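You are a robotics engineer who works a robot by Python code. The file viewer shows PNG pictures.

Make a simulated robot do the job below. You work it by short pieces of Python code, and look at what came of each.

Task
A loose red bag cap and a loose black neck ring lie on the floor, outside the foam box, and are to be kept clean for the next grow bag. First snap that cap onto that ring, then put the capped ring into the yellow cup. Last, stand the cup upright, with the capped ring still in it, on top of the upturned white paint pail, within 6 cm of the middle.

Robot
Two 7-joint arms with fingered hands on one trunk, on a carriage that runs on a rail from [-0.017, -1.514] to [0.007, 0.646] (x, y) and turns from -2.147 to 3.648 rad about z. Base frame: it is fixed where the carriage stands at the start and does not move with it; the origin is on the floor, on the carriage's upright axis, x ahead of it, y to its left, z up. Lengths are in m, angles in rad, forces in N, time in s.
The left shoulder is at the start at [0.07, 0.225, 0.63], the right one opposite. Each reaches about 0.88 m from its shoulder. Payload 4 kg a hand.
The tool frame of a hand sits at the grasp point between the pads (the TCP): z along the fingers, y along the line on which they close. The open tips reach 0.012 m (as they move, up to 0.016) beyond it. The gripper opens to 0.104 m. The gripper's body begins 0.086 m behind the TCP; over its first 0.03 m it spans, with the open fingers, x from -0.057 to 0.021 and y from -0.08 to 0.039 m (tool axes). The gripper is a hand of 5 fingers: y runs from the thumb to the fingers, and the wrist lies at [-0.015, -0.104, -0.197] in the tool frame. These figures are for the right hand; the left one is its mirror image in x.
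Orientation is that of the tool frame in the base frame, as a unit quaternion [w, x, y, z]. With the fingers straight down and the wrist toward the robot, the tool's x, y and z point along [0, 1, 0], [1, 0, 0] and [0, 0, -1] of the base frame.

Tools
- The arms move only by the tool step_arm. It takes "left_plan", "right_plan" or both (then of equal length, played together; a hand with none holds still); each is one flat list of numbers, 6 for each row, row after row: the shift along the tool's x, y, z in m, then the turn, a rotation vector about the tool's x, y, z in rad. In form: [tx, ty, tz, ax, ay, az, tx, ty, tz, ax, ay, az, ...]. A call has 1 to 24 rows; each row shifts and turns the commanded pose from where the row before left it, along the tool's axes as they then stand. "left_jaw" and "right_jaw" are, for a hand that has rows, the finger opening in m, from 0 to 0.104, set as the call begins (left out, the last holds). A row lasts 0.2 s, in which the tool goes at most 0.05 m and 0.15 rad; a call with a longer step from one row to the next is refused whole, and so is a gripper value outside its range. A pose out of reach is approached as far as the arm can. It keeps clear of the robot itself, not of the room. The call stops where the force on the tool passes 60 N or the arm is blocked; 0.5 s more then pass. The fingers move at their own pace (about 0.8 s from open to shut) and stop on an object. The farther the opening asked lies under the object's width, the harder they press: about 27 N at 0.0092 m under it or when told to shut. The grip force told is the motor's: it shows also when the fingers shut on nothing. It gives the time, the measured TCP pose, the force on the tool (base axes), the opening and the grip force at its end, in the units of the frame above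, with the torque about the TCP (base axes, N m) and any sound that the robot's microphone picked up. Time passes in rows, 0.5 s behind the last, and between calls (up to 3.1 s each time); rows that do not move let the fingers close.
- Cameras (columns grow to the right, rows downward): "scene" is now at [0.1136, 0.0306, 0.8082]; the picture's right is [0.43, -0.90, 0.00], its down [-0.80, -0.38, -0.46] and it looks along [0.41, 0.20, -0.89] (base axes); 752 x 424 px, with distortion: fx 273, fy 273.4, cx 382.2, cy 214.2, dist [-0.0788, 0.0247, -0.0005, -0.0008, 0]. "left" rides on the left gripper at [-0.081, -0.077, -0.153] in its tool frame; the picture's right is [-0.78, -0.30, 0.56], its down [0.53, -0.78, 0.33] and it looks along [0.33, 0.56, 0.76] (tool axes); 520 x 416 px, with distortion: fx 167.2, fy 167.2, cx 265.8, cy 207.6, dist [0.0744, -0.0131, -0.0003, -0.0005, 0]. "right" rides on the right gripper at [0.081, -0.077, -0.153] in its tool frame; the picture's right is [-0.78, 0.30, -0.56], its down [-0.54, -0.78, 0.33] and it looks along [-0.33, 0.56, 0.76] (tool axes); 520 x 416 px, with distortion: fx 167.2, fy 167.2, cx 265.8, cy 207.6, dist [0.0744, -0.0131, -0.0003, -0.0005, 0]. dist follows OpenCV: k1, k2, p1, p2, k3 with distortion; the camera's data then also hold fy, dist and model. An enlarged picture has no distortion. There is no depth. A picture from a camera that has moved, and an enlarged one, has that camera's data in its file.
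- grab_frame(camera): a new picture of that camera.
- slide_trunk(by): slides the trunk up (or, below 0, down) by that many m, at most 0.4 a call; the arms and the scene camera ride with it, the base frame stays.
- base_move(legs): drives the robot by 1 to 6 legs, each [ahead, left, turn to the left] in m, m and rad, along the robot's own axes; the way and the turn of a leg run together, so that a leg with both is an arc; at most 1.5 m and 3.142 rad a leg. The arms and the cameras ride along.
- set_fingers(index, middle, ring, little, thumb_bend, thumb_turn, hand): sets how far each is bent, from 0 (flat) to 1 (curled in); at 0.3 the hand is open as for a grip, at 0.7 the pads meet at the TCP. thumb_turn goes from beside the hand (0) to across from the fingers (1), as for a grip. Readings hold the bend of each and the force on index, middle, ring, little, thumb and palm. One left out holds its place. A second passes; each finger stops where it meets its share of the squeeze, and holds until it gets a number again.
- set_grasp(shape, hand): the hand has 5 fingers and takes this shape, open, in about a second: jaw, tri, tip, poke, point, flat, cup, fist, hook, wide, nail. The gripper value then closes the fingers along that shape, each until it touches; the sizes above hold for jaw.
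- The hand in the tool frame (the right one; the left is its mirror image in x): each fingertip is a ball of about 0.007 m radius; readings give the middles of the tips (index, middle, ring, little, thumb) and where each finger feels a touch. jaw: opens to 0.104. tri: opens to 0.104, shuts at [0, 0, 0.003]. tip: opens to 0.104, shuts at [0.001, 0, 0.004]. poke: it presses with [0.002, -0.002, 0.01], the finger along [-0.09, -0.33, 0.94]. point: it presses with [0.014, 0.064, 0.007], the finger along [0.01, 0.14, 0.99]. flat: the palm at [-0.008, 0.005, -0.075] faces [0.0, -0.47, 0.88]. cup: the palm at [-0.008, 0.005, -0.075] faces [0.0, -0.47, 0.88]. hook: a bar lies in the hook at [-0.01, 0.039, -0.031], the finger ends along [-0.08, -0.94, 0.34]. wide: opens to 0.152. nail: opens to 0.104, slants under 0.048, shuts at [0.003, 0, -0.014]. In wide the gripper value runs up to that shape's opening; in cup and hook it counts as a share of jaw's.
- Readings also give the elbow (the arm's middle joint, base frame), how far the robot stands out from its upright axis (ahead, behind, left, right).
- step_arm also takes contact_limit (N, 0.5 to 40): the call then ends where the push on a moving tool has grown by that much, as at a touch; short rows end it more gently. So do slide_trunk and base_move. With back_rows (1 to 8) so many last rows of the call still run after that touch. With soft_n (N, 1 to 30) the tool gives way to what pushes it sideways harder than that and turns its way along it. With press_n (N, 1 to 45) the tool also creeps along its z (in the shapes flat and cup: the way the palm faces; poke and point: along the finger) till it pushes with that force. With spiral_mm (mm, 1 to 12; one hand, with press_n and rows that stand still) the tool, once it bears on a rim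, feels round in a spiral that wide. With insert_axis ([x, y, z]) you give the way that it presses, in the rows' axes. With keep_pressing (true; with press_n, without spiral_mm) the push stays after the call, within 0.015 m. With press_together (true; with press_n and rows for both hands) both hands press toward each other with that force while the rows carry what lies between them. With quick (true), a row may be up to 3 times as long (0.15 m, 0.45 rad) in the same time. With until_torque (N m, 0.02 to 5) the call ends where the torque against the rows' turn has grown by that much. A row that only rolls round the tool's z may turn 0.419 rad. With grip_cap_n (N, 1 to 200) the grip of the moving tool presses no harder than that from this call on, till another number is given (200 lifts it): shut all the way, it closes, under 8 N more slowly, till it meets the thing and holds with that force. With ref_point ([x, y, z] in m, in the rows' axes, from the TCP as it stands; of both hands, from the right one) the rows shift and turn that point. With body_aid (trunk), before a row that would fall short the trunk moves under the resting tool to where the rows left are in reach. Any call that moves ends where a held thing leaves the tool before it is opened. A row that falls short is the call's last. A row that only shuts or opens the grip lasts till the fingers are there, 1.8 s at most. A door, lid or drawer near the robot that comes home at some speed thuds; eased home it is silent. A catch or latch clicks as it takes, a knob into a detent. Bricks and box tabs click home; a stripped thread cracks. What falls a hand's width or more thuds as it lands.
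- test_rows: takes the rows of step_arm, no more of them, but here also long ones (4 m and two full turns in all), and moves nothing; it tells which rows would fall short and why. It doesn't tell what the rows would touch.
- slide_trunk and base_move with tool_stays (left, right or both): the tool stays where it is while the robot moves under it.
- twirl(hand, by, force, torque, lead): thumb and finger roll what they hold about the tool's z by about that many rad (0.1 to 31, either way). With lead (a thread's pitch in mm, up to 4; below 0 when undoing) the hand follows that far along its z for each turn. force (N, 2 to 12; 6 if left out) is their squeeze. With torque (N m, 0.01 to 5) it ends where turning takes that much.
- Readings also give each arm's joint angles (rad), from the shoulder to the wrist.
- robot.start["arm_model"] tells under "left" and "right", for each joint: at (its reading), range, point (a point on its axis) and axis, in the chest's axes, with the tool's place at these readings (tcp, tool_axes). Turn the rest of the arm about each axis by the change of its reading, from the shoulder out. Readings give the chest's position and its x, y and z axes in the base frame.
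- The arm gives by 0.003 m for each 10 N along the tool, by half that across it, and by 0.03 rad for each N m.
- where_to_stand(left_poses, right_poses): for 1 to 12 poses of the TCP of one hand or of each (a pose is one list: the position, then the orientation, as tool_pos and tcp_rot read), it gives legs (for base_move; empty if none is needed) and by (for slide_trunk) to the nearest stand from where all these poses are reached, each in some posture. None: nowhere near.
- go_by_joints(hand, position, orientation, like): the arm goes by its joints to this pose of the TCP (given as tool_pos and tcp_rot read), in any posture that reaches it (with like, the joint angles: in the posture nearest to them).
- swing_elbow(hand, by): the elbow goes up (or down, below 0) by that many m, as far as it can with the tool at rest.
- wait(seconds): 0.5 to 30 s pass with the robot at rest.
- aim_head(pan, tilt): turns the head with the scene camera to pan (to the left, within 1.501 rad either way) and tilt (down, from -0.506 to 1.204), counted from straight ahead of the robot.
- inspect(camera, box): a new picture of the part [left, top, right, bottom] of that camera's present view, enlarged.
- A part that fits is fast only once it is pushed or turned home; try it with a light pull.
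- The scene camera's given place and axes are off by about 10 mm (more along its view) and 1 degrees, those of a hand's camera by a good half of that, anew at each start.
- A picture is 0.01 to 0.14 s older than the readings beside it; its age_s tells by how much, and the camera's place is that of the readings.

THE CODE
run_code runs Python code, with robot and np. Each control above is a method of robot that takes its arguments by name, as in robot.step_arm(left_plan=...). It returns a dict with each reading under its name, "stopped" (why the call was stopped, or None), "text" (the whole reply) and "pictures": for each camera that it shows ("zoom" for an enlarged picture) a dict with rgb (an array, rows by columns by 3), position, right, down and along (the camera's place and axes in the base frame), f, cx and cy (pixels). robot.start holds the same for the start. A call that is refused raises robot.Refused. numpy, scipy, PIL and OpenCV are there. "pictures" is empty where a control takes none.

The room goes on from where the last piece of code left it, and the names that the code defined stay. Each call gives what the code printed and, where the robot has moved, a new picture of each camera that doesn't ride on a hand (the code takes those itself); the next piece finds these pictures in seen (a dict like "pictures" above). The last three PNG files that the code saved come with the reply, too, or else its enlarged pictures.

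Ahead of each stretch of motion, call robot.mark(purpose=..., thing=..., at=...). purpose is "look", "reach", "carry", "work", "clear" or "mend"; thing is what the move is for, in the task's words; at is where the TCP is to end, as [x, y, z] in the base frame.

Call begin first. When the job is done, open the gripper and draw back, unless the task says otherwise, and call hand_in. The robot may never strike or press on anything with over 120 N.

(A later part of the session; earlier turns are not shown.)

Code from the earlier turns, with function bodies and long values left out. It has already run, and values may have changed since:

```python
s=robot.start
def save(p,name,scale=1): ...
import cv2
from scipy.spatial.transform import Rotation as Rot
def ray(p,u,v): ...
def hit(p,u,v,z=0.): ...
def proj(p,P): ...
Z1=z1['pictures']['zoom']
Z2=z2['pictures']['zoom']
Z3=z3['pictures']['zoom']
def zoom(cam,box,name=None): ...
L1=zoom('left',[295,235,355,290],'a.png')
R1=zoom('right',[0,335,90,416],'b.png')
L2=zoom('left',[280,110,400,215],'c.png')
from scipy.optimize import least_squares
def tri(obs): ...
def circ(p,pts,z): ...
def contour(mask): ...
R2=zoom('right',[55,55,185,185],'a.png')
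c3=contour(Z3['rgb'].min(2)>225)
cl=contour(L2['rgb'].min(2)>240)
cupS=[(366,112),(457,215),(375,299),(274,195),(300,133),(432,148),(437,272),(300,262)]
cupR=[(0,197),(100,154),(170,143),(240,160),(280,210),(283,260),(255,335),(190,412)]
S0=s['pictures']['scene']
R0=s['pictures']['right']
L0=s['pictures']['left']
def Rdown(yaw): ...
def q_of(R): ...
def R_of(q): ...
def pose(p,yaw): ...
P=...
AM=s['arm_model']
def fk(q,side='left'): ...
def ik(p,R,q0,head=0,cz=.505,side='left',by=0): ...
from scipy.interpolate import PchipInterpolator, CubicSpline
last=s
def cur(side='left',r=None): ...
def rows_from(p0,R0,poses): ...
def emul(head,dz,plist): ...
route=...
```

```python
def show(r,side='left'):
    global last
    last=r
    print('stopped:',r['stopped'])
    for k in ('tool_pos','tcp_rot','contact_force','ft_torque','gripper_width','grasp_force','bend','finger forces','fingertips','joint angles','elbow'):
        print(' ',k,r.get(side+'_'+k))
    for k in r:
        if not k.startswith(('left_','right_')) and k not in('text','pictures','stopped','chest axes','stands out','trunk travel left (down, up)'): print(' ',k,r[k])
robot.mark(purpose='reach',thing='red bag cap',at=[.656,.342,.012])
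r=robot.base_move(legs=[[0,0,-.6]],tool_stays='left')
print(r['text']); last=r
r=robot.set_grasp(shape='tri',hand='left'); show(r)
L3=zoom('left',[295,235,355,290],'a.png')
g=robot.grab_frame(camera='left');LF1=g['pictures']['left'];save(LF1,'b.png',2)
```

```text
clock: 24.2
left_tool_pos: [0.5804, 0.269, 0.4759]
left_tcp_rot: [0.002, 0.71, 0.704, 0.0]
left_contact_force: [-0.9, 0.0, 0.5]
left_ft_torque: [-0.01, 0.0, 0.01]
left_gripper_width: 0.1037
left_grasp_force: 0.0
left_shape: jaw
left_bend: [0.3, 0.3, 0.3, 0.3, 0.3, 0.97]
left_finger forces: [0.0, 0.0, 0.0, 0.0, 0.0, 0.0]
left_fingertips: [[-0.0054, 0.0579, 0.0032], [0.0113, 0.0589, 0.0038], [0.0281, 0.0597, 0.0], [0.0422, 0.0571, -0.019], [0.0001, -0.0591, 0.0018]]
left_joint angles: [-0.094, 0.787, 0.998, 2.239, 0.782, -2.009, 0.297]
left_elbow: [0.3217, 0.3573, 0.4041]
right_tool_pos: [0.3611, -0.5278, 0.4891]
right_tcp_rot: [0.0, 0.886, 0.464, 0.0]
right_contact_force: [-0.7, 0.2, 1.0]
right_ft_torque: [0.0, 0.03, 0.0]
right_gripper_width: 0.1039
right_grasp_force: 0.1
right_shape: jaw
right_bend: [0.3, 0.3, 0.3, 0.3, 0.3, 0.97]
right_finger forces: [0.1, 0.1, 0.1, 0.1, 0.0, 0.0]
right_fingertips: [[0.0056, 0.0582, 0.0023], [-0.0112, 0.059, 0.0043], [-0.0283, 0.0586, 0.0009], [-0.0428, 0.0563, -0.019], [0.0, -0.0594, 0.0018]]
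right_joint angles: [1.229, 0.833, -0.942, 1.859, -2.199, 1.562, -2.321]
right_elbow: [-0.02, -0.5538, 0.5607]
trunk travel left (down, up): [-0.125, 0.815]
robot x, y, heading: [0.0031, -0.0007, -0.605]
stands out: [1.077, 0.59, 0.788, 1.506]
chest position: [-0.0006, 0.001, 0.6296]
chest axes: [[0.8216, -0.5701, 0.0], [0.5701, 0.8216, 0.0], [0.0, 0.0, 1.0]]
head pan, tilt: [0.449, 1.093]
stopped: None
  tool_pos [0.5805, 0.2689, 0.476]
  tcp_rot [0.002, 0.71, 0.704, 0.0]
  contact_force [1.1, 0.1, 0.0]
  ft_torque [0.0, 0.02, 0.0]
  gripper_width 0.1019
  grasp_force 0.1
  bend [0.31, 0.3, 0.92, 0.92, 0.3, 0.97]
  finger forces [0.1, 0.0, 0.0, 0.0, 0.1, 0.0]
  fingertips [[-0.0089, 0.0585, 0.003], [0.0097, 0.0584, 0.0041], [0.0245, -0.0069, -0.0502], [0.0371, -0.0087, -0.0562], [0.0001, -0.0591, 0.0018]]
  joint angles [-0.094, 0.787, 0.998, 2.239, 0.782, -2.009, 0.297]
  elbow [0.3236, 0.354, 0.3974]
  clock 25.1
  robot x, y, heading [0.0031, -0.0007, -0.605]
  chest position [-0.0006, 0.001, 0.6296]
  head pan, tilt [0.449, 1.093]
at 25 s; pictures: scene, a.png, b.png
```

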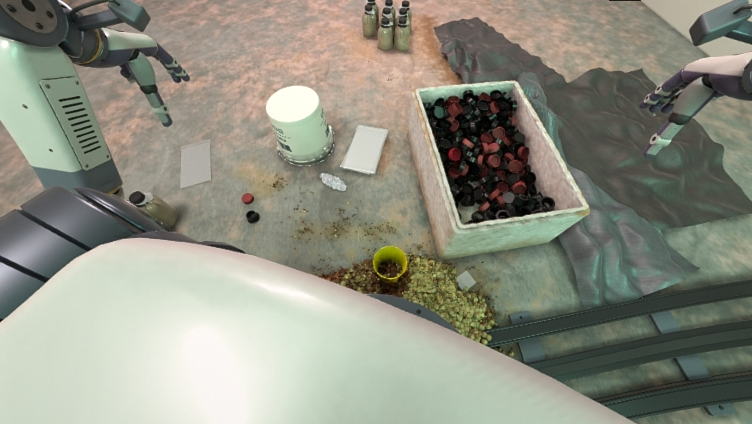

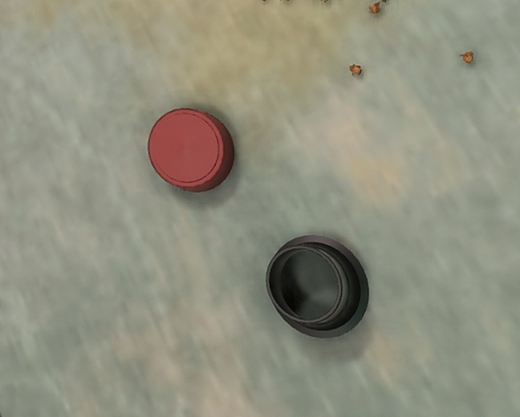

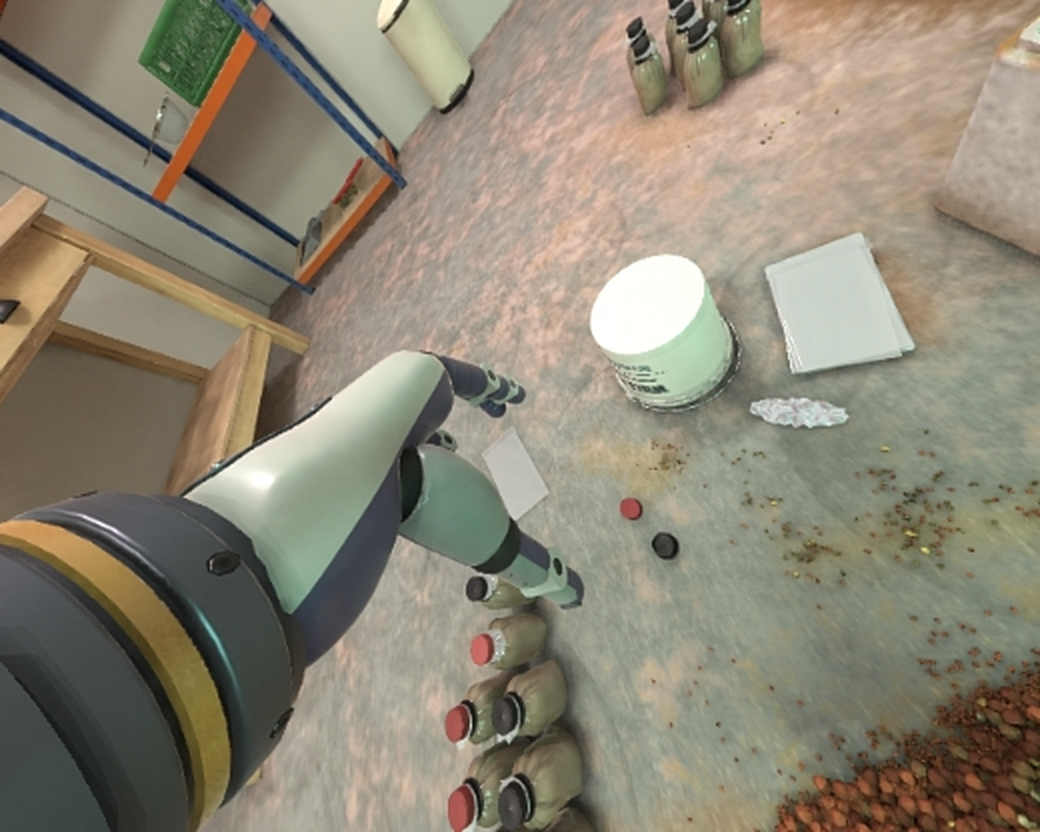

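```python
def path(way,v=0.04,w=0.11,side='left',start=None,n=None,ease=True):
    p0,R0=start or cur(side)
    Ps=[p0]+[np.array(p,float) for p,_ in way]; Rs=[R0]+[R for _,R in way]
    rv=[Rot.from_matrix(R@R0.T).as_rotvec() for R in Rs]
    d=[0]
    for i in range(1,len(Ps)):
        d.append(d[-1]+max(np.linalg.norm(Ps[i]-Ps[i-1]),np.linalg.norm(rv[i]-rv[i-1])*v/w,1e-6))
    f=PchipInterpolator(d,np.c_[np.array(Ps),np.array(rv)])
    t=np.linspace(0,d[-1],600);X=f(t)
    ds=np.maximum(np.linalg.norm(np.diff(X[:,:3],axis=0),axis=1)/v,np.linalg.norm(np.diff(X[:,3:],axis=0),axis=1)/w)
    S=np.r_[0,np.cumsum(ds)]
    N=n or 1
    while True:
        wt=np.ones(N)
        if ease and N>2:
            k=np.arange(N); wt=np.minimum(1,np.minimum((k+1)/2.5,(N-k)/3.5))
        if n or S[-1]*wt.max()/wt.sum()<=1: break
        N+=1
    ss=np.cumsum(wt)/wt.sum()*S[-1]
    Y=f(np.interp(ss,S,t))
    return rows_from(p0,R0,[(y[:3],Rot.from_rotvec(y[3:]).as_matrix()@R0) for y in Y])
S1=seen['scene']
ZS_cap=zoom('scene',[225,180,280,235]); ZS_cup=zoom('scene',[360,235,425,300]); ZS_pail=zoom('scene',[250,75,350,175])
YAW=-.3
rows=path([([.654,.340,.085],Rdown(YAW))])
print(len(rows)//6, robot.test_rows(left_plan=rows)['text'])
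robot.mark(purpose='reach',thing='red bag cap',at=[.656,.342,.012])
r=robot.step_arm(left_plan=rows,left_jaw=0.062); show(r)
LF2=robot.grab_frame(camera='left')['pictures']['left'];save(LF2,'b.png',2)
def zoom_at(cam,full,P,half,name=None):
    u,v=proj(full,P)[0]; return zoom(cam,[int(u-half),int(v-half*.8),int(u+half),int(v+half*.8)],name)
C2=zoom_at('left',LF2,[.656,.342,.01],40,'c.png');G2=zoom_at('left',LF2,[.58,.32,.012],45,'a.png')
```

```text
13 every row is in reach
left fingertips at the last pose, as now bent (base frame): [[0.706, 0.314, 0.082], [0.712, 0.331, 0.081], [0.654, 0.366, 0.14], [0.656, 0.377, 0.147], [0.596, 0.358, 0.083]]
stopped: None
  tool_pos [0.652, 0.3394, 0.0857]
  tcp_rot [-0.003, 0.805, 0.594, -0.002]
  contact_force [-0.7, 0.3, -0.3]
  ft_torque [0.01, 0.03, 0.0]
  gripper_width 0.062
  grasp_force 0.0
  bend [0.46, 0.46, 0.95, 0.96, 0.46, 0.99]
  finger forces [0.1, 0.0, 0.0, 0.0, 0.1, 0.1]
  fingertips [[-0.0089, 0.0376, 0.0039], [0.0086, 0.0376, 0.0041], [0.0256, -0.007, -0.0549], [0.0353, -0.0075, -0.0623], [-0.0002, -0.0389, 0.0029]]
  joint angles [-0.25, 0.562, 0.648, 1.225, 0.948, -0.834, -0.583]
  elbow [0.2524, 0.3323, 0.352]
  clock 31.8
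  left joints allow a turn about the tool's z of [1.047, -2.793]
  robot x, y, heading [0.0031, -0.0007, -0.605]
  chest position [-0.0006, 0.001, 0.6297]
  head pan, tilt [0.449, 1.093]
at 33 s; pictures: scene, b.png, c.png, a.png
```

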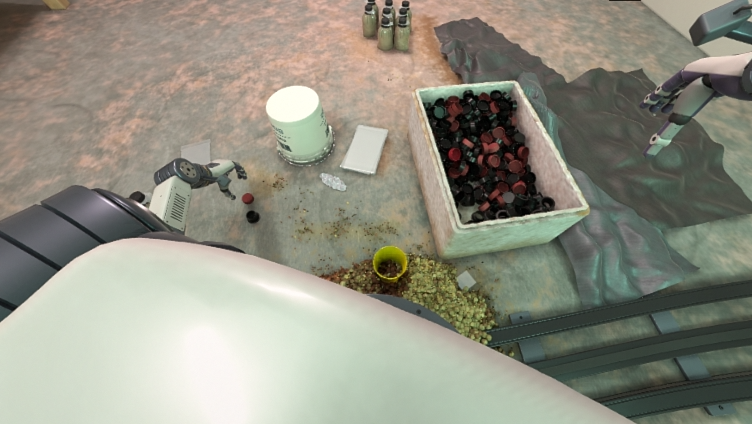

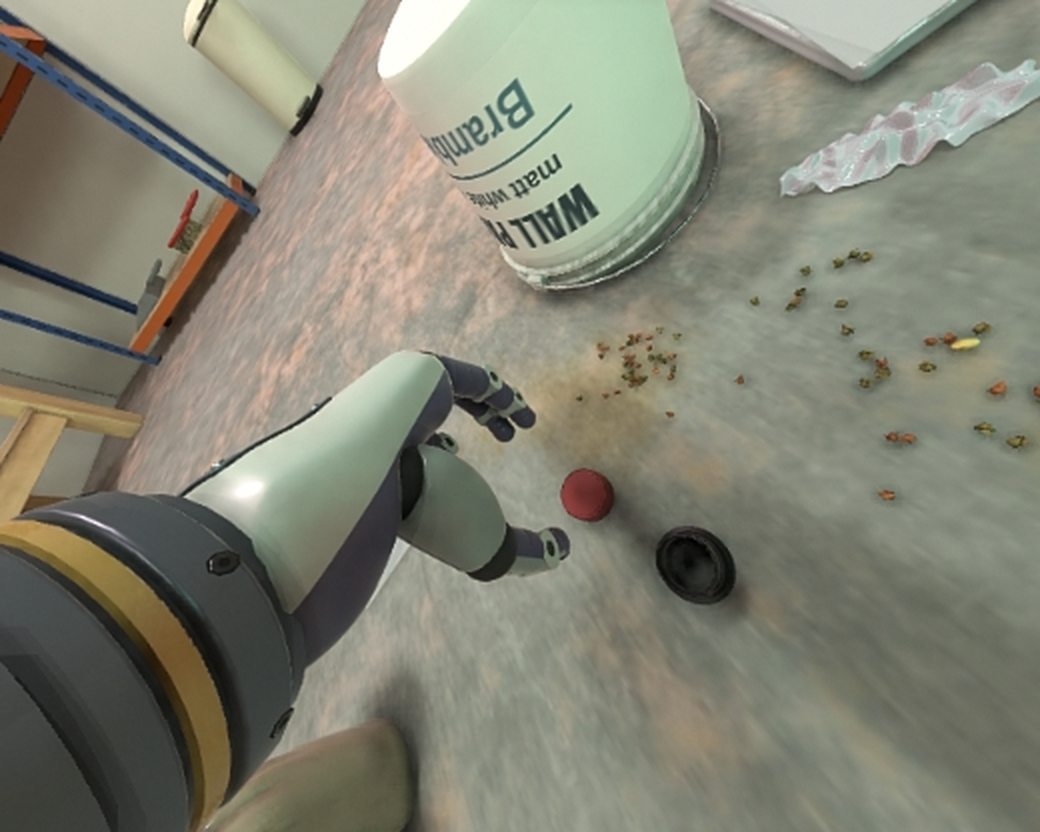

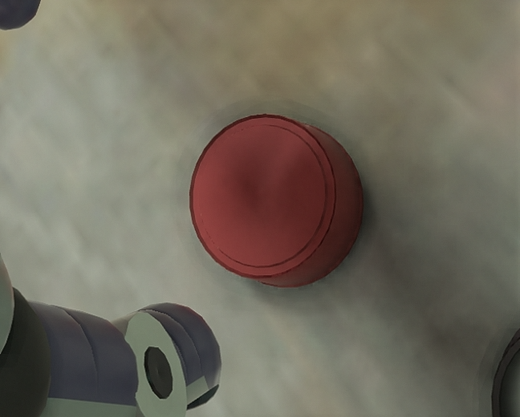

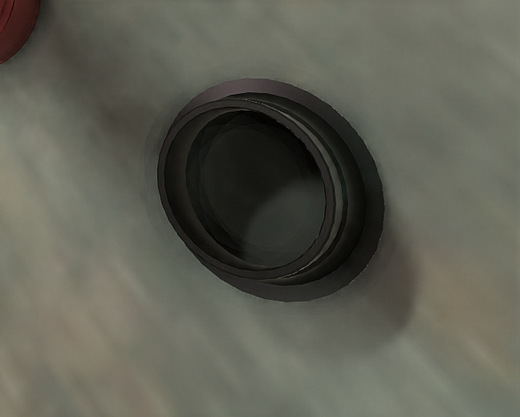

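```python
from scipy.spatial import ConvexHull
def adj(p,e):
    # e: rot (cam axes) 3, shift (cam axes) 3
    M=np.array([p['right'],p['down'],p['along']]).T
    U,_,Vt=np.linalg.svd(M);M=U@Vt
    M2=M@Rot.from_rotvec(e[:3]).as_matrix()
    q=dict(p);q['right'],q['down'],q['along']=M2.T;q['position']=np.array(p['position'])+M@e[3:];return q
th=np.linspace(0,2*np.pi,72,endpoint=False)
def circle(x,y,z,r): return np.c_[x+r*np.cos(th),y+r*np.sin(th),np.full_like(th,z)]
def hulldist(pts2,c):
    E=ConvexHull(pts2).equations
    return (c@E[:,:2].T+E[:,2]).max(1)
def redmask(p):
    a=cv2.GaussianBlur(p['rgb'],(3,3),0).astype(float);return (a[...,0]>1.45*a[...,1])&(a[...,0]>30)
def comp(mask,uv):
    mask=cv2.morphologyEx(mask.astype(np.uint8),cv2.MORPH_CLOSE,np.ones((5,5),np.uint8))
    cs,_=cv2.findContours(mask,cv2.RETR_EXTERNAL,cv2.CHAIN_APPROX_NONE)
    cs=[c for c in cs if cv2.contourArea(c)>300]
    c=min(cs,key=lambda c:np.linalg.norm(c[:,0].mean(0)-uv))
    c=c[:,0].astype(float); m=c.mean(0); c=c+0.5*(c-m)/np.linalg.norm(c-m,axis=1)[:,None]
    return c[::max(1,len(c)//40)]
def darkmask(p,t):
    a=cv2.GaussianBlur(p['rgb'],(3,3),0).astype(float);return (a[...,1]<t)&~redmask(p)
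capobs=[(p,k,comp(redmask(p),proj(p,[.656,.342,.01])[0])) for p,k in [(Z1,'s'),(ZS_cap,'s'),(L1,'l'),(L3,'l'),(C2,'l')]]
ringobs=[(p,k,comp(darkmask(p,t),proj(p,[.58,.32,.01])[0])) for p,k,t in [(Z1,'s',85),(ZS_cap,'s',85),(L1,'l',105),(L3,'l',105)]]
G2fl=np.array([(200,92),(250,78),(300,88),(345,118),(375,160),(384,205),(377,250),(345,288),(295,302),(250,294)],float)
G2top=np.array([(157,175),(165,138),(190,110),(165,208),(185,243),(225,270),(265,278),(305,262),(330,230),(335,195),(322,155),(290,117),(240,99)],float)
ims=[]
for p,k,c in capobs+ringobs:
    im=p['rgb'].copy()
    for u,v in c: cv2.circle(im,(int(u),int(v)),1,(0,255,0),-1)
    m=c.mean(0).astype(int);im=np.pad(im,((120,120),(120,120),(0,0)));ims.append(im[m[1]:m[1]+240,m[0]:m[0]+240])
ims.append(ims[0]*0)
save(np.vstack([np.hstack(ims[:5]),np.hstack(ims[5:])]),'a.png')
im=C2['rgb'].copy();p0,R0=cur()
tp=p0+R0@np.array(last['left_fingertips'][4]);u,v=proj(C2,tp)[0];rr=C2['f']*.007/((tp-C2['position'])@C2['along'])
cv2.circle(im,(int(u),int(v)),int(rr),(0,255,0),1);save(im,'b.png',2)
save(np.clip(G2['rgb']*2.2,0,255).astype(np.uint8),'c.png',2)
```

```text
at 33 s; pictures: a.png, b.png, c.png
```

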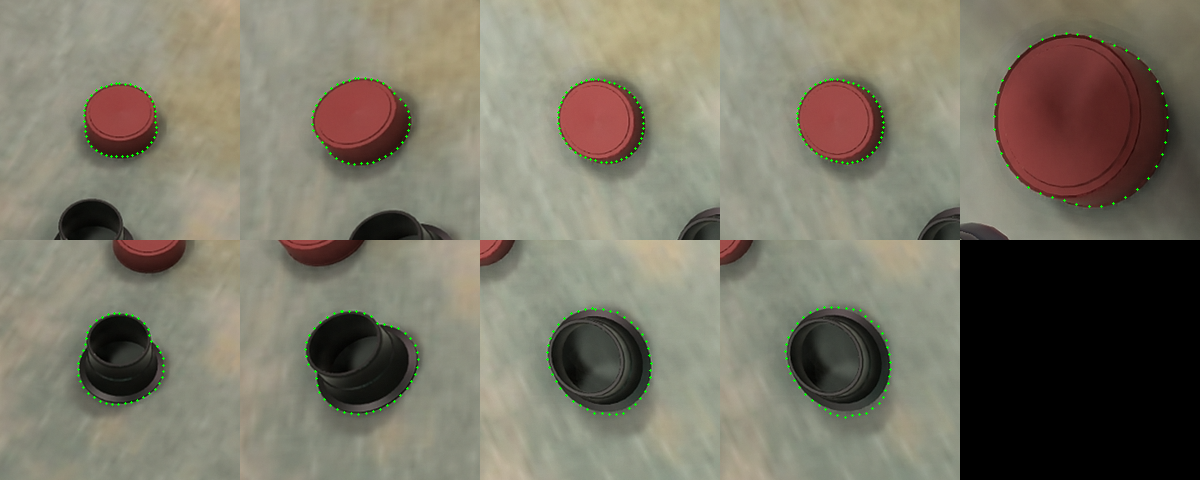

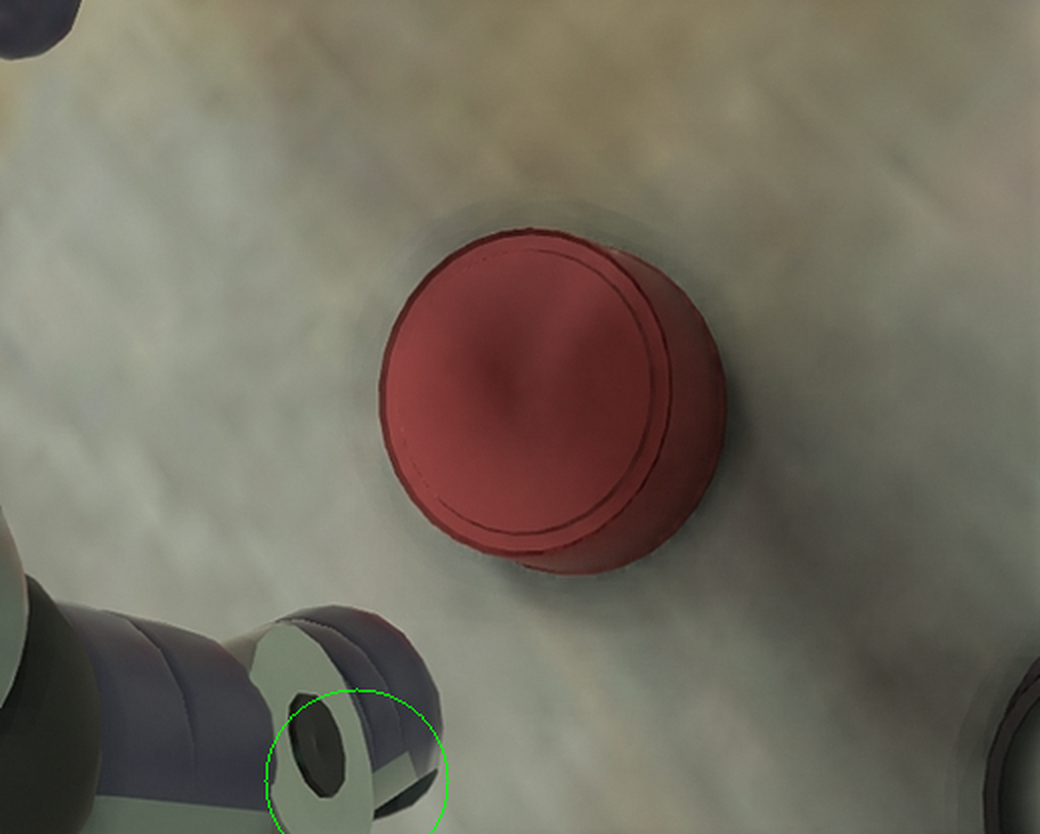

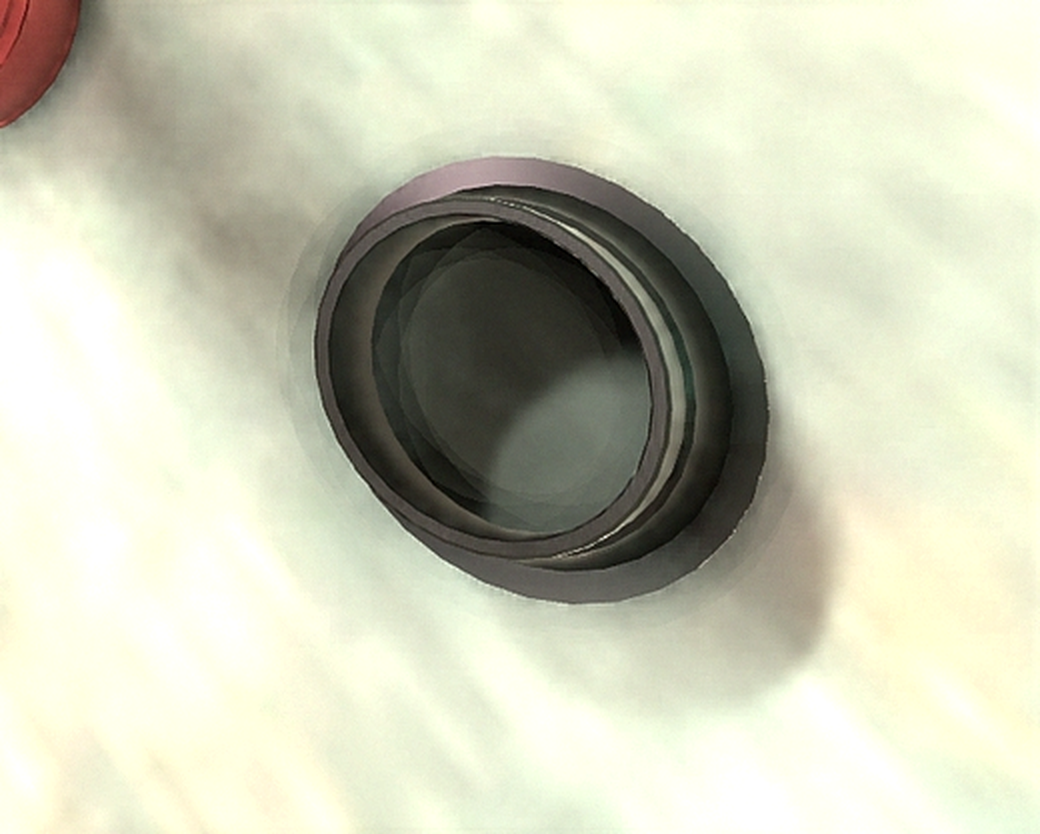

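```python
def fit(extra=None):
    def f(x):
        E={'l':x[:6],'s':x[6:12]};cx,cy,cr,ch,rx,ry,rf,rn,rh=x[12:21]
        out=[x[:3]/.007,x[3:6]/.004,x[6:9]/.012,x[9:12]/.008]
        for p,k,c in capobs:
            q=adj(p,E[k]);out.append(hulldist(proj(q,np.r_[circle(cx,cy,0,cr),circle(cx,cy,ch-.0005,cr)]),c)/3)
        for p,k,c in ringobs:
            q=adj(p,E[k]);a=hulldist(proj(q,np.r_[circle(rx,ry,0,rf),circle(rx,ry,.0015,rf)]),c);b=hulldist(proj(q,np.r_[circle(rx,ry,0.01,rn),circle(rx,ry,rh,rn)]),c)
            out.append(np.minimum(a,b)/5)
        q=adj(G2,E['l'])
        out.append(hulldist(proj(q,np.r_[circle(rx,ry,0,rf),circle(rx,ry,.0015,rf)]),G2fl)/2);out.append(hulldist(proj(q,circle(rx,ry,rh,rn)),G2top)/2)
        if extra: out+=extra(x)
        return np.concatenate(out)
    r=least_squares(f,np.r_[np.zeros(12),.656,.342,.019,.017,.58,.32,.022,.017,.027],x_scale=.01,loss='soft_l1')
    sd=np.sqrt(np.diag(np.linalg.inv(r.jac.T@r.jac)))
    print(r.x[:6].round(4),r.x[6:12].round(4),r.x[12:].round(4),'\n sd',sd.round(4),r.cost)
    return r.x
X=fit()
T2=zoom('left',[225,185,305,300])
q=adj(T2,X[:6]);im=cv2.resize(T2['rgb'],None,fx=2,fy=2,interpolation=cv2.INTER_CUBIC)
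for i in (0,1,4):
    tp=p0+R0@np.array(last['left_fingertips'][i])
    for qq,col in ((T2,(0,255,0)),(q,(255,255,0))):
        u,v=proj(qq,tp)[0];rr=qq['f']*.007/((tp-qq['position'])@qq['along'])
        cv2.circle(im,(int(2*u),int(2*v)),int(2*rr),col,1)
save(im,'b.png')
```

```text
[-0.0016  0.0018 -0.0008 -0.0029 -0.0002 -0.008 ] [-0.0007  0.0012  0.0045  0.0007 -0.002   0.0048] [0.6572 0.3408 0.0187 0.0143 0.5814 0.3186 0.0217 0.0158 0.0247] 
 sd [0.0027 0.003  0.0049 0.0032 0.003  0.0019 0.006  0.0055 0.0038 0.0056
 0.0064 0.0037 0.0034 0.0032 0.0002 0.0008 0.0033 0.003  0.0002 0.0002
 0.0009] 21.833732113671303
at 36 s; pictures: b.png
```

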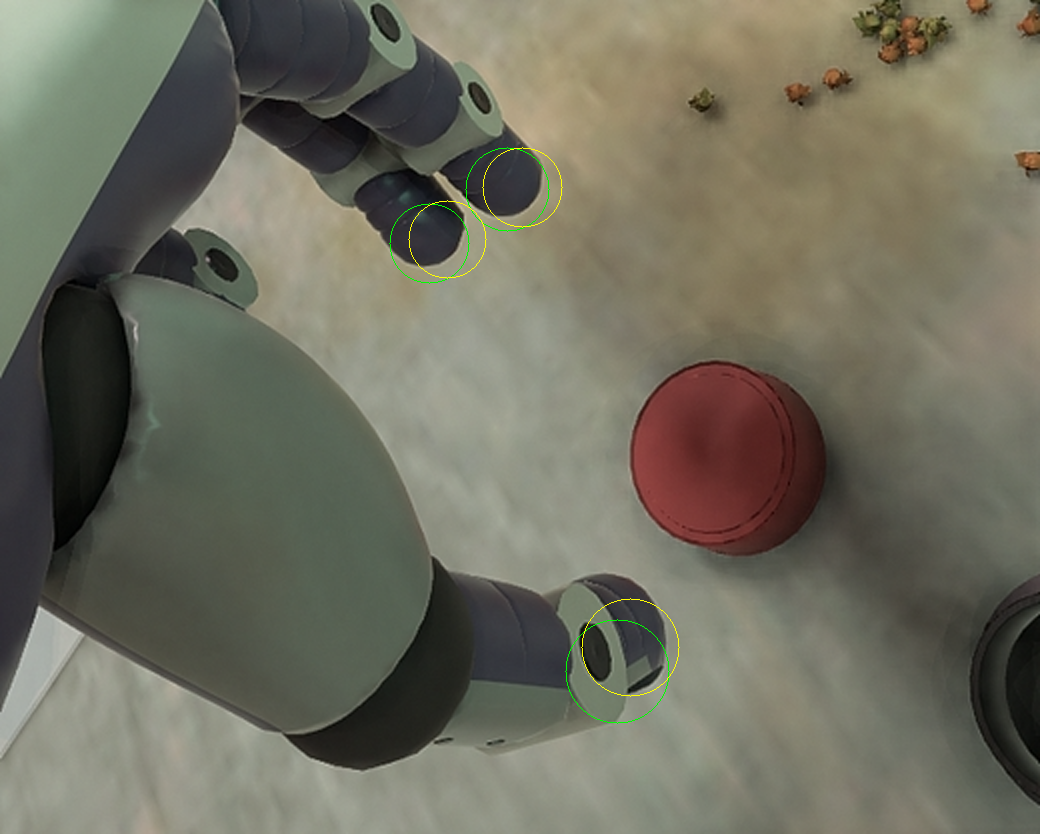

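```python
tipobs=[(T2,p0+R0@np.array(last['left_fingertips'][i]),np.array(uv)/2) for i,uv in ((0,(503,178)),(1,(427,229)),(4,(615,622)))]
def ex(x): return [(proj(adj(p,x[:6]),P)[0]-uv)/2.0 for p,P,uv in tipobs]
X=fit(ex);print(np.concatenate(ex(X)).round(1))
EL=X[:6]
print('cap in tool',R0.T@(np.r_[X[12:14],0]-p0))
```

```text
[-0.0028  0.0005  0.0026  0.0005  0.0016 -0.01  ] [-0.0005  0.002   0.0031 -0.0014  0.001   0.008 ] [0.6529 0.3402 0.0187 0.0141 0.5772 0.318  0.0216 0.0158 0.0246] 
 sd [0.0019 0.0014 0.0043 0.0007 0.0007 0.0013 0.0059 0.0055 0.0016 0.0055
 0.0059 0.0022 0.0008 0.0006 0.0002 0.0008 0.0008 0.0008 0.0001 0.0001
 0.0009] 25.05940612278654
[ 0.6 -0.6  1.  -0.3 -1.5  1.3]
cap in tool [0.00101328 0.00127383 0.0856934 ]
at 36 s; pictures: none, as the robot has not moved
```

```python
CAP=X[12:14].copy();RING=X[16:18].copy()
Rg=Rdown(YAW)
tgt=np.r_[CAP,.0128]-Rg[:,1]*.0003
robot.mark(purpose='reach',thing='red bag cap',at=[float(a) for a in tgt])
r=robot.step_arm(left_plan=path([(tgt,Rg)],v=.02),left_jaw=0.054,contact_limit=4); show(r)
LF3=robot.grab_frame(camera='left')['pictures']['left']
T3=zoom('left',[225,185,305,300],'b.png')
G3=zoom_at('left',LF3,[*RING,.012],55,'a.png')
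```

```text
stopped: None
  tool_pos [0.6554, 0.3405, 0.0121]
  tcp_rot [0.002, 0.804, 0.594, 0.001]
  contact_force [0.3, 0.2, 1.8]
  ft_torque [-0.01, -0.03, -0.01]
  gripper_width 0.0529
  grasp_force 0.1
  bend [0.49, 0.49, 0.95, 0.96, 0.5, 1.0]
  finger forces [0.0, 0.9, 0.0, 0.0, 0.0, 0.0]
  fingertips [[-0.0088, 0.034, 0.0043], [0.0089, 0.034, 0.0035], [0.0256, -0.007, -0.0549], [0.0353, -0.0075, -0.0623], [-0.0004, -0.0347, 0.0026]]
  joint angles [-0.113, 0.543, 0.593, 0.902, 1.077, -0.677, -0.867]
  elbow [0.2772, 0.3061, 0.3449]
  clock 39.6
  left joints allow a turn about the tool's z of [0.524, -2.269]
  robot x, y, heading [0.0031, -0.0007, -0.605]
  chest position [-0.0007, 0.001, 0.6297]
  head pan, tilt [0.449, 1.093]
at 40 s; pictures: scene, b.png, a.png
```

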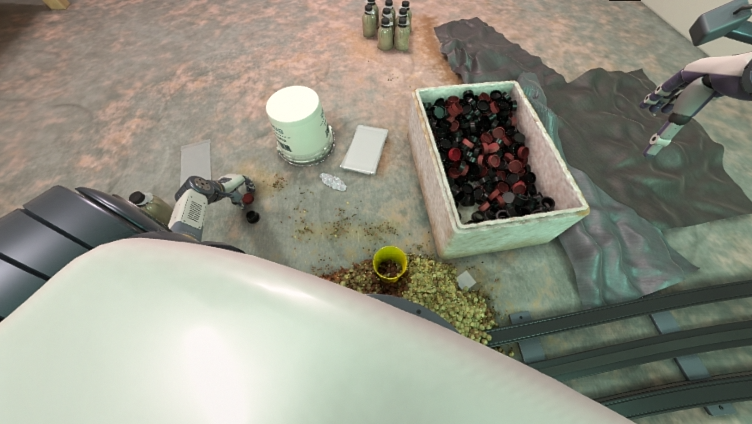

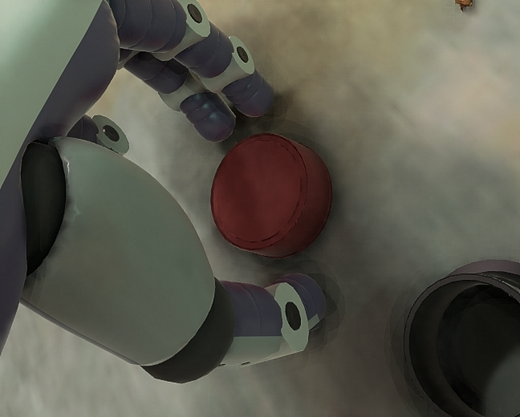

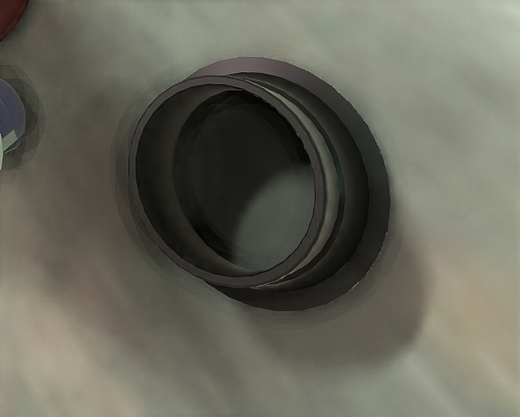

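```python
def fitcap(p,z0,h=.0141,rr=None,init=None,sel=None):
    q=adj(p,EL);c=comp(redmask(p),proj(q,init)[0])
    if sel is not None: c=c[sel(c)]
    f=lambda x:hulldist(proj(q,np.r_[circle(x[0],x[1],z0,x[2]),circle(x[0],x[1],z0+x[3]-.0005,x[2])]),c)
    r=least_squares(f,[init[0],init[1],.0187,h],x_scale=.01,loss='soft_l1')
    return r.x.round(4),np.abs(r.fun).mean().round(2)
print(fitcap(C2,0,init=[*CAP,.007]),fitcap(T3,0,init=[*CAP,.007]))
G3top=np.array([(128,165),(137,120),(160,92),(200,76),(245,80),(290,108),(318,150),(327,195),(316,245),(285,277),(243,288),(195,276),(155,243),(134,200)],float)
G3fl=np.array([(200,67),(245,57),(300,67),(350,103),(380,150),(390,200),(381,250),(348,292),(293,310),(245,305)],float)
for p,a,b in ((G2,G2top,G2fl),(G3,G3top,G3fl)):
    q=adj(p,EL);print(circ(q,a,.0246),circ(q,b,.001))
p0,R0=cur();print(R0.T@(np.r_[CAP,0]-p0))
```

```text
(array([0.6528, 0.3402, 0.0187, 0.0144]), np.float64(0.5)) (array([0.652 , 0.3402, 0.0185, 0.0153]), np.float64(0.5))
(array([0.5773, 0.318 , 0.0158]), np.float64(0.0002)) (array([0.5772, 0.3181, 0.0216]), np.float64(0.0002))
(array([0.5765, 0.3183, 0.016 ]), np.float64(0.0003)) (array([0.5767, 0.3185, 0.0216]), np.float64(0.0002))
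[-0.00099912 -0.00232201  0.01209066]
at 40 s; pictures: none, as the robot has not moved
```

```python
robot.mark(purpose='reach',thing='red bag cap',at=[.653,.340,.013])
r=robot.step_arm(left_plan=[-.001,-.0025,-.0008,0,0,0]+[0]*18,left_jaw=0.0,grip_cap_n=25); show(r)
print(r['text'][:200])
LF4=robot.grab_frame(camera='left')['pictures']['left']
T4=zoom('left',[235,205,295,275],'b.png')
G4=zoom_at('left',LF4,[*RING,.012],55)
ZS4=zoom('scene',[225,175,280,230],'a.png')
print(fitcap(T4,0,init=[*CAP,.007]))
```

```text
stopped: None
  tool_pos [0.6518, 0.3417, 0.0121]
  tcp_rot [0.001, 0.804, 0.594, 0.001]
  contact_force [0.0, -0.1, 0.6]
  ft_torque [0.02, 0.0, 0.0]
  gripper_width 0.0312
  grasp_force 13.1
  bend [0.59, 0.6, 0.95, 0.96, 0.56, 1.0]
  finger forces [0.0, 1.3, 0.0, 0.0, 1.1, 0.0]
  fingertips [[-0.0091, 0.0224, 0.0039], [0.0094, 0.0205, 0.004], [0.0256, -0.007, -0.0549], [0.0353, -0.0075, -0.0623], [-0.0005, -0.0272, 0.0037]]
  joint angles [-0.12, 0.541, 0.595, 0.913, 1.073, -0.679, -0.86]
  elbow [0.2781, 0.3069, 0.3445]
  clock 41.2
  left joints allow a turn about the tool's z of [0.524, -2.269]
  robot x, y, heading [0.0031, -0.0007, -0.605]
  chest position [-0.0006, 0.001, 0.6297]
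  head pan, tilt [0.449, 1.093]
clock: 41.2
left_tool_pos: [0.6518, 0.3417, 0.0121]
left_tcp_rot: [0.001, 0.804, 0.594, 0.001]
left_contact_force: [0.0, -0.1, 0.6]
left_mean force: [-0.28, -0.12, 0.44]
left_ft_torque: [0.02, 0.0, 0.
(array([0.6471, 0.3417, 0.0184, 0.0154]), np.float64(2.25))
at 42 s; pictures: scene, b.png, a.png
```

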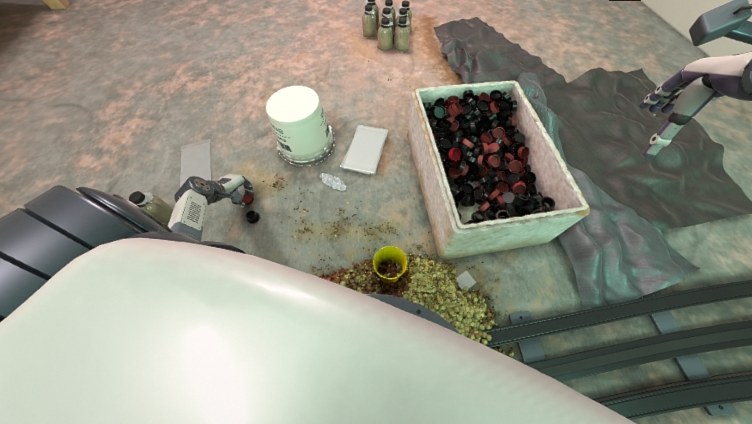

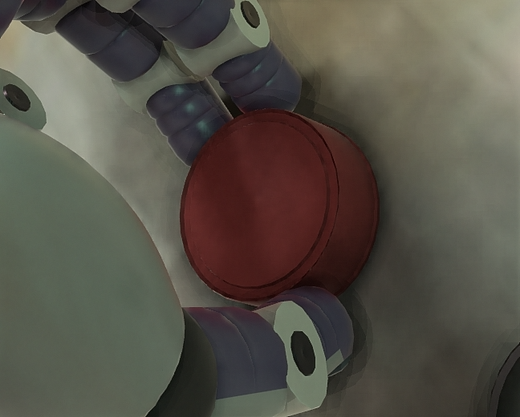

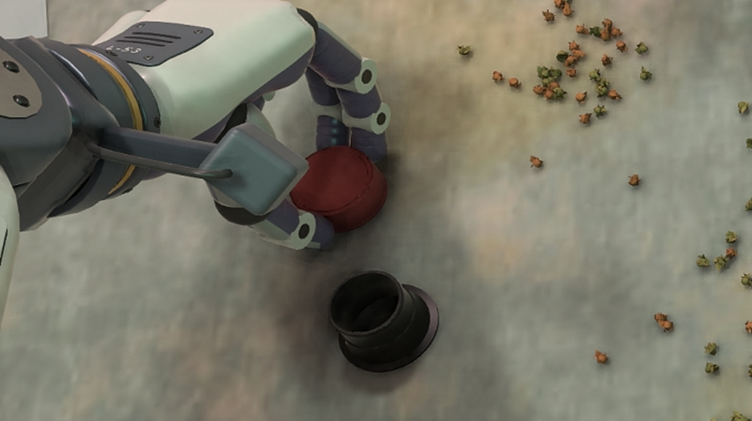

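```python
r=robot.wait(seconds=0.5);show(r)
T5=zoom('left',[235,205,295,275],'b.png')
save(np.clip(T5['rgb']*1.8,0,255).astype(np.uint8),'b.png',2)
```

```text
stopped: None
  tool_pos [0.6517, 0.3418, 0.012]
  tcp_rot [0.001, 0.804, 0.594, 0.001]
  contact_force [-0.3, -0.3, 0.3]
  ft_torque [-0.04, -0.03, -0.03]
  gripper_width 0.0251
  grasp_force 25.1
  bend [0.6, 0.62, 1.0, 1.0, 0.57, 1.0]
  finger forces [13.4, 8.1, 0.0, 0.0, 22.2, 0.0]
  fingertips [[-0.0105, 0.0198, 0.0046], [0.0101, 0.0182, 0.0031], [0.0246, -0.0047, -0.0659], [0.037, -0.0048, -0.0709], [-0.0006, -0.0232, 0.0027]]
  joint angles [-0.12, 0.541, 0.595, 0.913, 1.073, -0.679, -0.86]
  elbow [0.2781, 0.3069, 0.3445]
  clock 45.2
  robot x, y, heading [0.0031, -0.0007, -0.605]
  chest position [-0.0006, 0.001, 0.6297]
  head pan, tilt [0.449, 1.093]
at 45 s; pictures: scene, b.png
```

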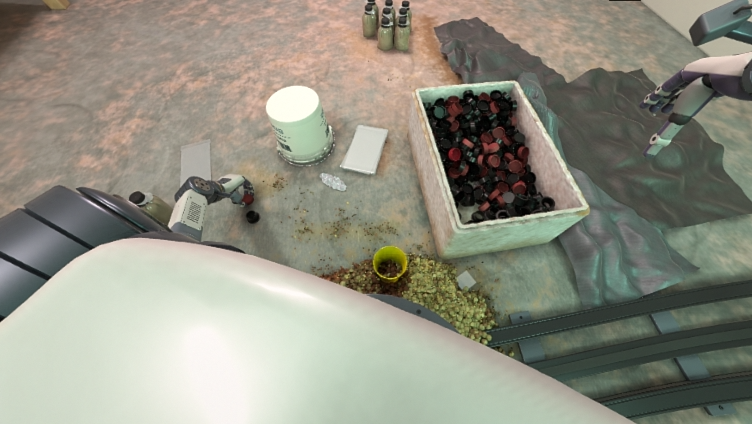

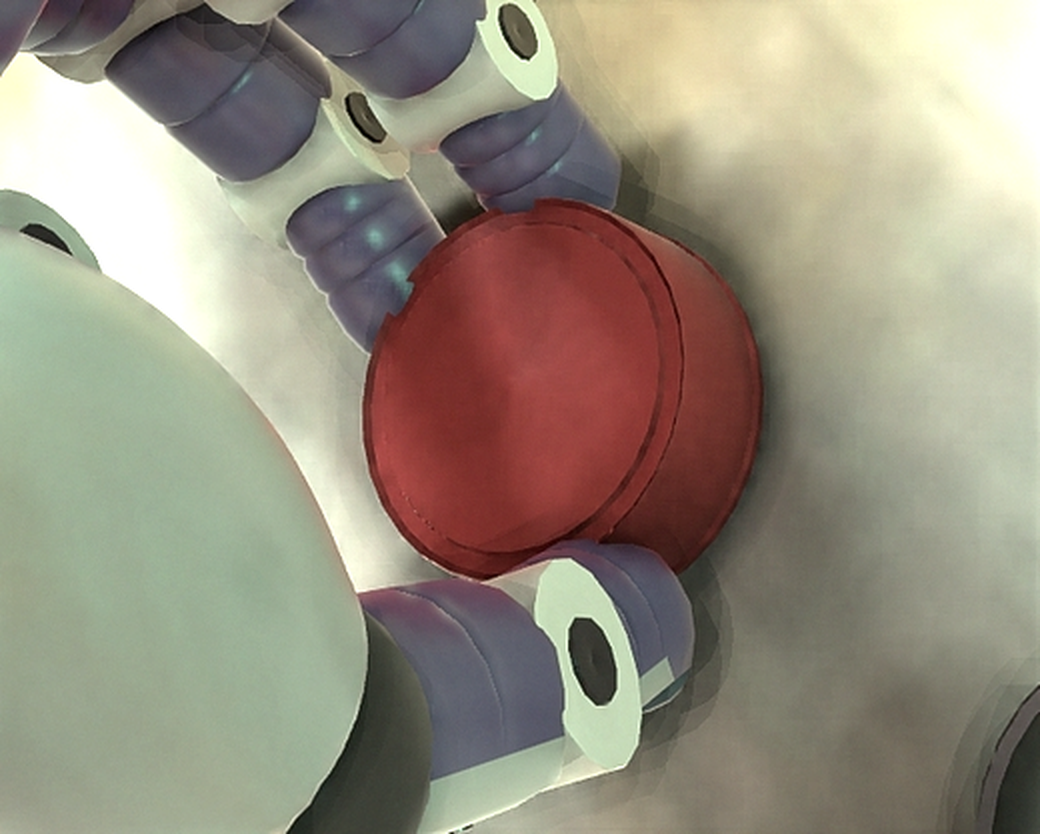

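```python
def cyl(c,t,r,z):
    R=Rot.from_rotvec([t[0],t[1],0]).as_matrix();return circle(0,0,z,r)@R.T+c
top5=np.array([(363,410),(370,470),(395,530),(440,570),(682,335),(672,410),(643,480),(605,530),(652,245),(610,213),(560,199),(470,218),(425,260),(378,335)])/2-.25
bot5=np.array([(700,257),(740,305),(761,365),(760,430),(743,490),(712,545)])/2-.25
q=adj(T5,EL)
def f(x,level=False,onfloor=False):
    return np.r_[hulldist(proj(q,cyl(x[:3],x[3:5],x[6],x[5])),top5),hulldist(proj(q,cyl(x[:3],x[3:5],x[6],0.0005)),bot5),(x[5]-.0145)/.0005,(x[6]-.0186)/.0001,x[3:5]*(1e4 if level else 0),x[2]*(1e5 if onfloor else 0)]
for a in ((False,False),(True,False),(True,True)):
    r_=least_squares(f,[*CAP,0,0,0,.0145,.0186],x_scale=.01,args=a);print(r_.x.round(4),r_.cost.round(2),np.sqrt(np.diag(np.linalg.inv(r_.jac.T@r_.jac))).round(4))
ES=X[6:12]
ZS5=zoom('scene',[230,180,275,228],'a.png')
p0,R0=cur();capT=R0.T@(r_.x[:3]-p0);print(capT)
G5=zoom_at('left',LF4,[*RING,.012],55)
im=cv2.resize(G5['rgb'],None,fx=2,fy=2)
for c in (circle(*RING,.0246,.0158),circle(*RING,.001,.0216)):
    for u,v in proj(adj(G5,EL),c): cv2.circle(im,(int(2*u),int(2*v)),1,(0,255,0),-1)
save(im,'c.png')
```

```text
[6.466e-01 3.403e-01 6.000e-04 2.500e-03 6.730e-02 1.510e-02 1.860e-02] 9.49 [0.0007 0.0004 0.0012 0.0092 0.0092 0.0003 0.0001]
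[ 0.6492  0.3411 -0.003  -0.      0.      0.0162  0.0185] 34.13 [0.0006 0.0003 0.0011 0.0001 0.0001 0.0003 0.0001]
[ 0.6475  0.3402 -0.     -0.      0.      0.0157  0.0183] 38.07 [0.0001 0.0001 0.     0.0001 0.0001 0.0002 0.0001]
[-0.00277576 -0.00357785  0.01198913]
at 49 s; pictures: a.png, c.png
```

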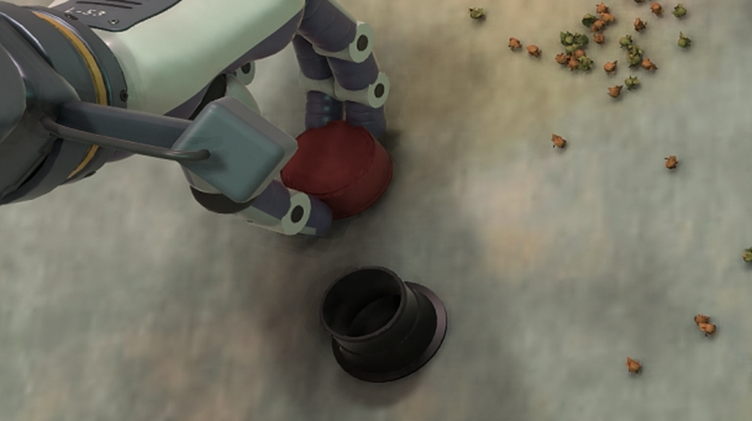

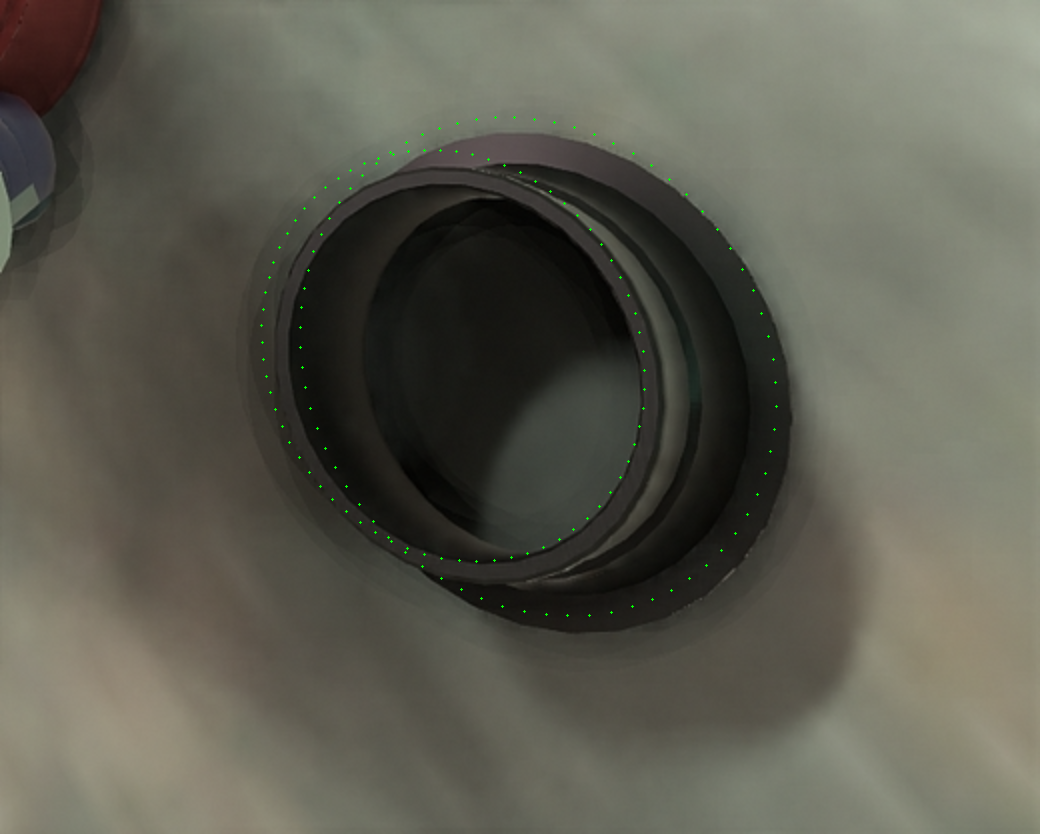

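```python
from scipy.ndimage import map_coordinates, gaussian_filter
def edgepts(p,q,C3,idx,win=5,sig=1.0,ch=None):
    # strongest edge along the normal of projected circle C3 at indices idx
    uv=proj(q,C3);t=np.roll(uv,-1,0)-np.roll(uv,1,0);n=np.c_[t[:,1],-t[:,0]];n/=np.linalg.norm(n,axis=1)[:,None]
    n*=np.sign(((uv-uv.mean(0))*n).sum(1))[:,None]
    im=gaussian_filter(np.log(p['rgb'].astype(float)+10),(sig,sig,0));ss=np.arange(-win,win+.01,.25);out=[]
    for i in idx:
        P=uv[i]+ss[:,None]*n[i]
        prof=np.stack([map_coordinates(im[...,c],[P[:,1],P[:,0]],order=1) for c in range(3)],1)
        if ch=='line': k=np.argmin(prof[:,0])
        else: k=np.argmax(np.gradient(prof[:,1]))
        out.append(P[k])
    return np.array(out)
def capfit(p,x0,name=None,skip=(),iters=3,hprior=(.015,.0005),sc=2):
    q=adj(p,EL);x=np.array(x0,float)
    for it in range(iters):
        c=x[:3];cam=q['position']-c;a0=np.arctan2(cam[1],cam[0])
        d=np.abs((th-a0+np.pi)%(2*np.pi)-np.pi)
        T=cyl(c,x[3:5],x[6],x[5]);B=cyl(c,x[3:5],x[6],0.0005)
        def ok(C,idx):
            uv=proj(q,C);return [i for i in idx if not any(l<uv[i,0]<r and t<uv[i,1]<b for l,t,r,b in skip)]
        w=5 if it==0 else 3
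        far=edgepts(p,q,T,ok(T,np.where(d>1.7)[0]),w);near=edgepts(p,q,T,ok(T,np.where(d<1.1)[0]),w,ch='line');bot=edgepts(p,q,B,ok(B,np.where(d<1.3)[0]),w)
        def f(x):
            t=proj(q,cyl(x[:3],x[3:5],x[6],x[5]))
            return np.r_[hulldist(t,far)-.7,hulldist(t,near),hulldist(proj(q,cyl(x[:3],x[3:5],x[6],0.0005)),bot),(x[5]-hprior[0])/hprior[1],(x[6]-.0186)/.00005]
        r=least_squares(f,x,x_scale=.01,loss='soft_l1',f_scale=.7);x=r.x
    if name:
        im=cv2.resize(np.clip(p['rgb']*1.6,0,255).astype(np.uint8),None,fx=sc,fy=sc)
        for u,v in np.r_[far,near,bot]: cv2.circle(im,(int(sc*u+.5),int(sc*v+.5)),2,(0,255,0),-1)
        save(im,name)
    print(np.round(x,4).tolist(),round(r.cost,1),np.sqrt(np.diag(np.linalg.inv(r.jac.T@r.jac))).round(4).tolist())
    return x
np.set_printoptions(suppress=True,precision=4)
capfit(C2,[.6528,.3402,0,0,0,.0148,.0186])
capfit(T3,[.652,.3402,0,0,0,.015,.0186],'a.png')
SK=[(0,270,340,420),(190,130,215,165),(240,90,275,112)]
xc=capfit(T5,[.6466,.3403,.0006,0,.06,.015,.0186],'b.png',skip=SK)
```

```text
[0.6531, 0.3403, -0.0026, -0.0293, 0.0274, 0.0157, 0.0186] 15.5 [0.0006, 0.0004, 0.0016, 0.0093, 0.0106, 0.0005, 0.0001]
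[0.651, 0.3389, 0.0028, -0.119, -0.1206, 0.0131, 0.0186] 38.7 [0.0007, 0.0004, 0.0013, 0.0148, 0.0119, 0.0004, 0.0001]
[0.6484, 0.3405, -0.0017, -0.0298, 0.0031, 0.0157, 0.0186] 12.8 [0.0007, 0.0004, 0.0013, 0.0091, 0.0106, 0.0004, 0.0001]
at 49 s; pictures: a.png, b.png
```

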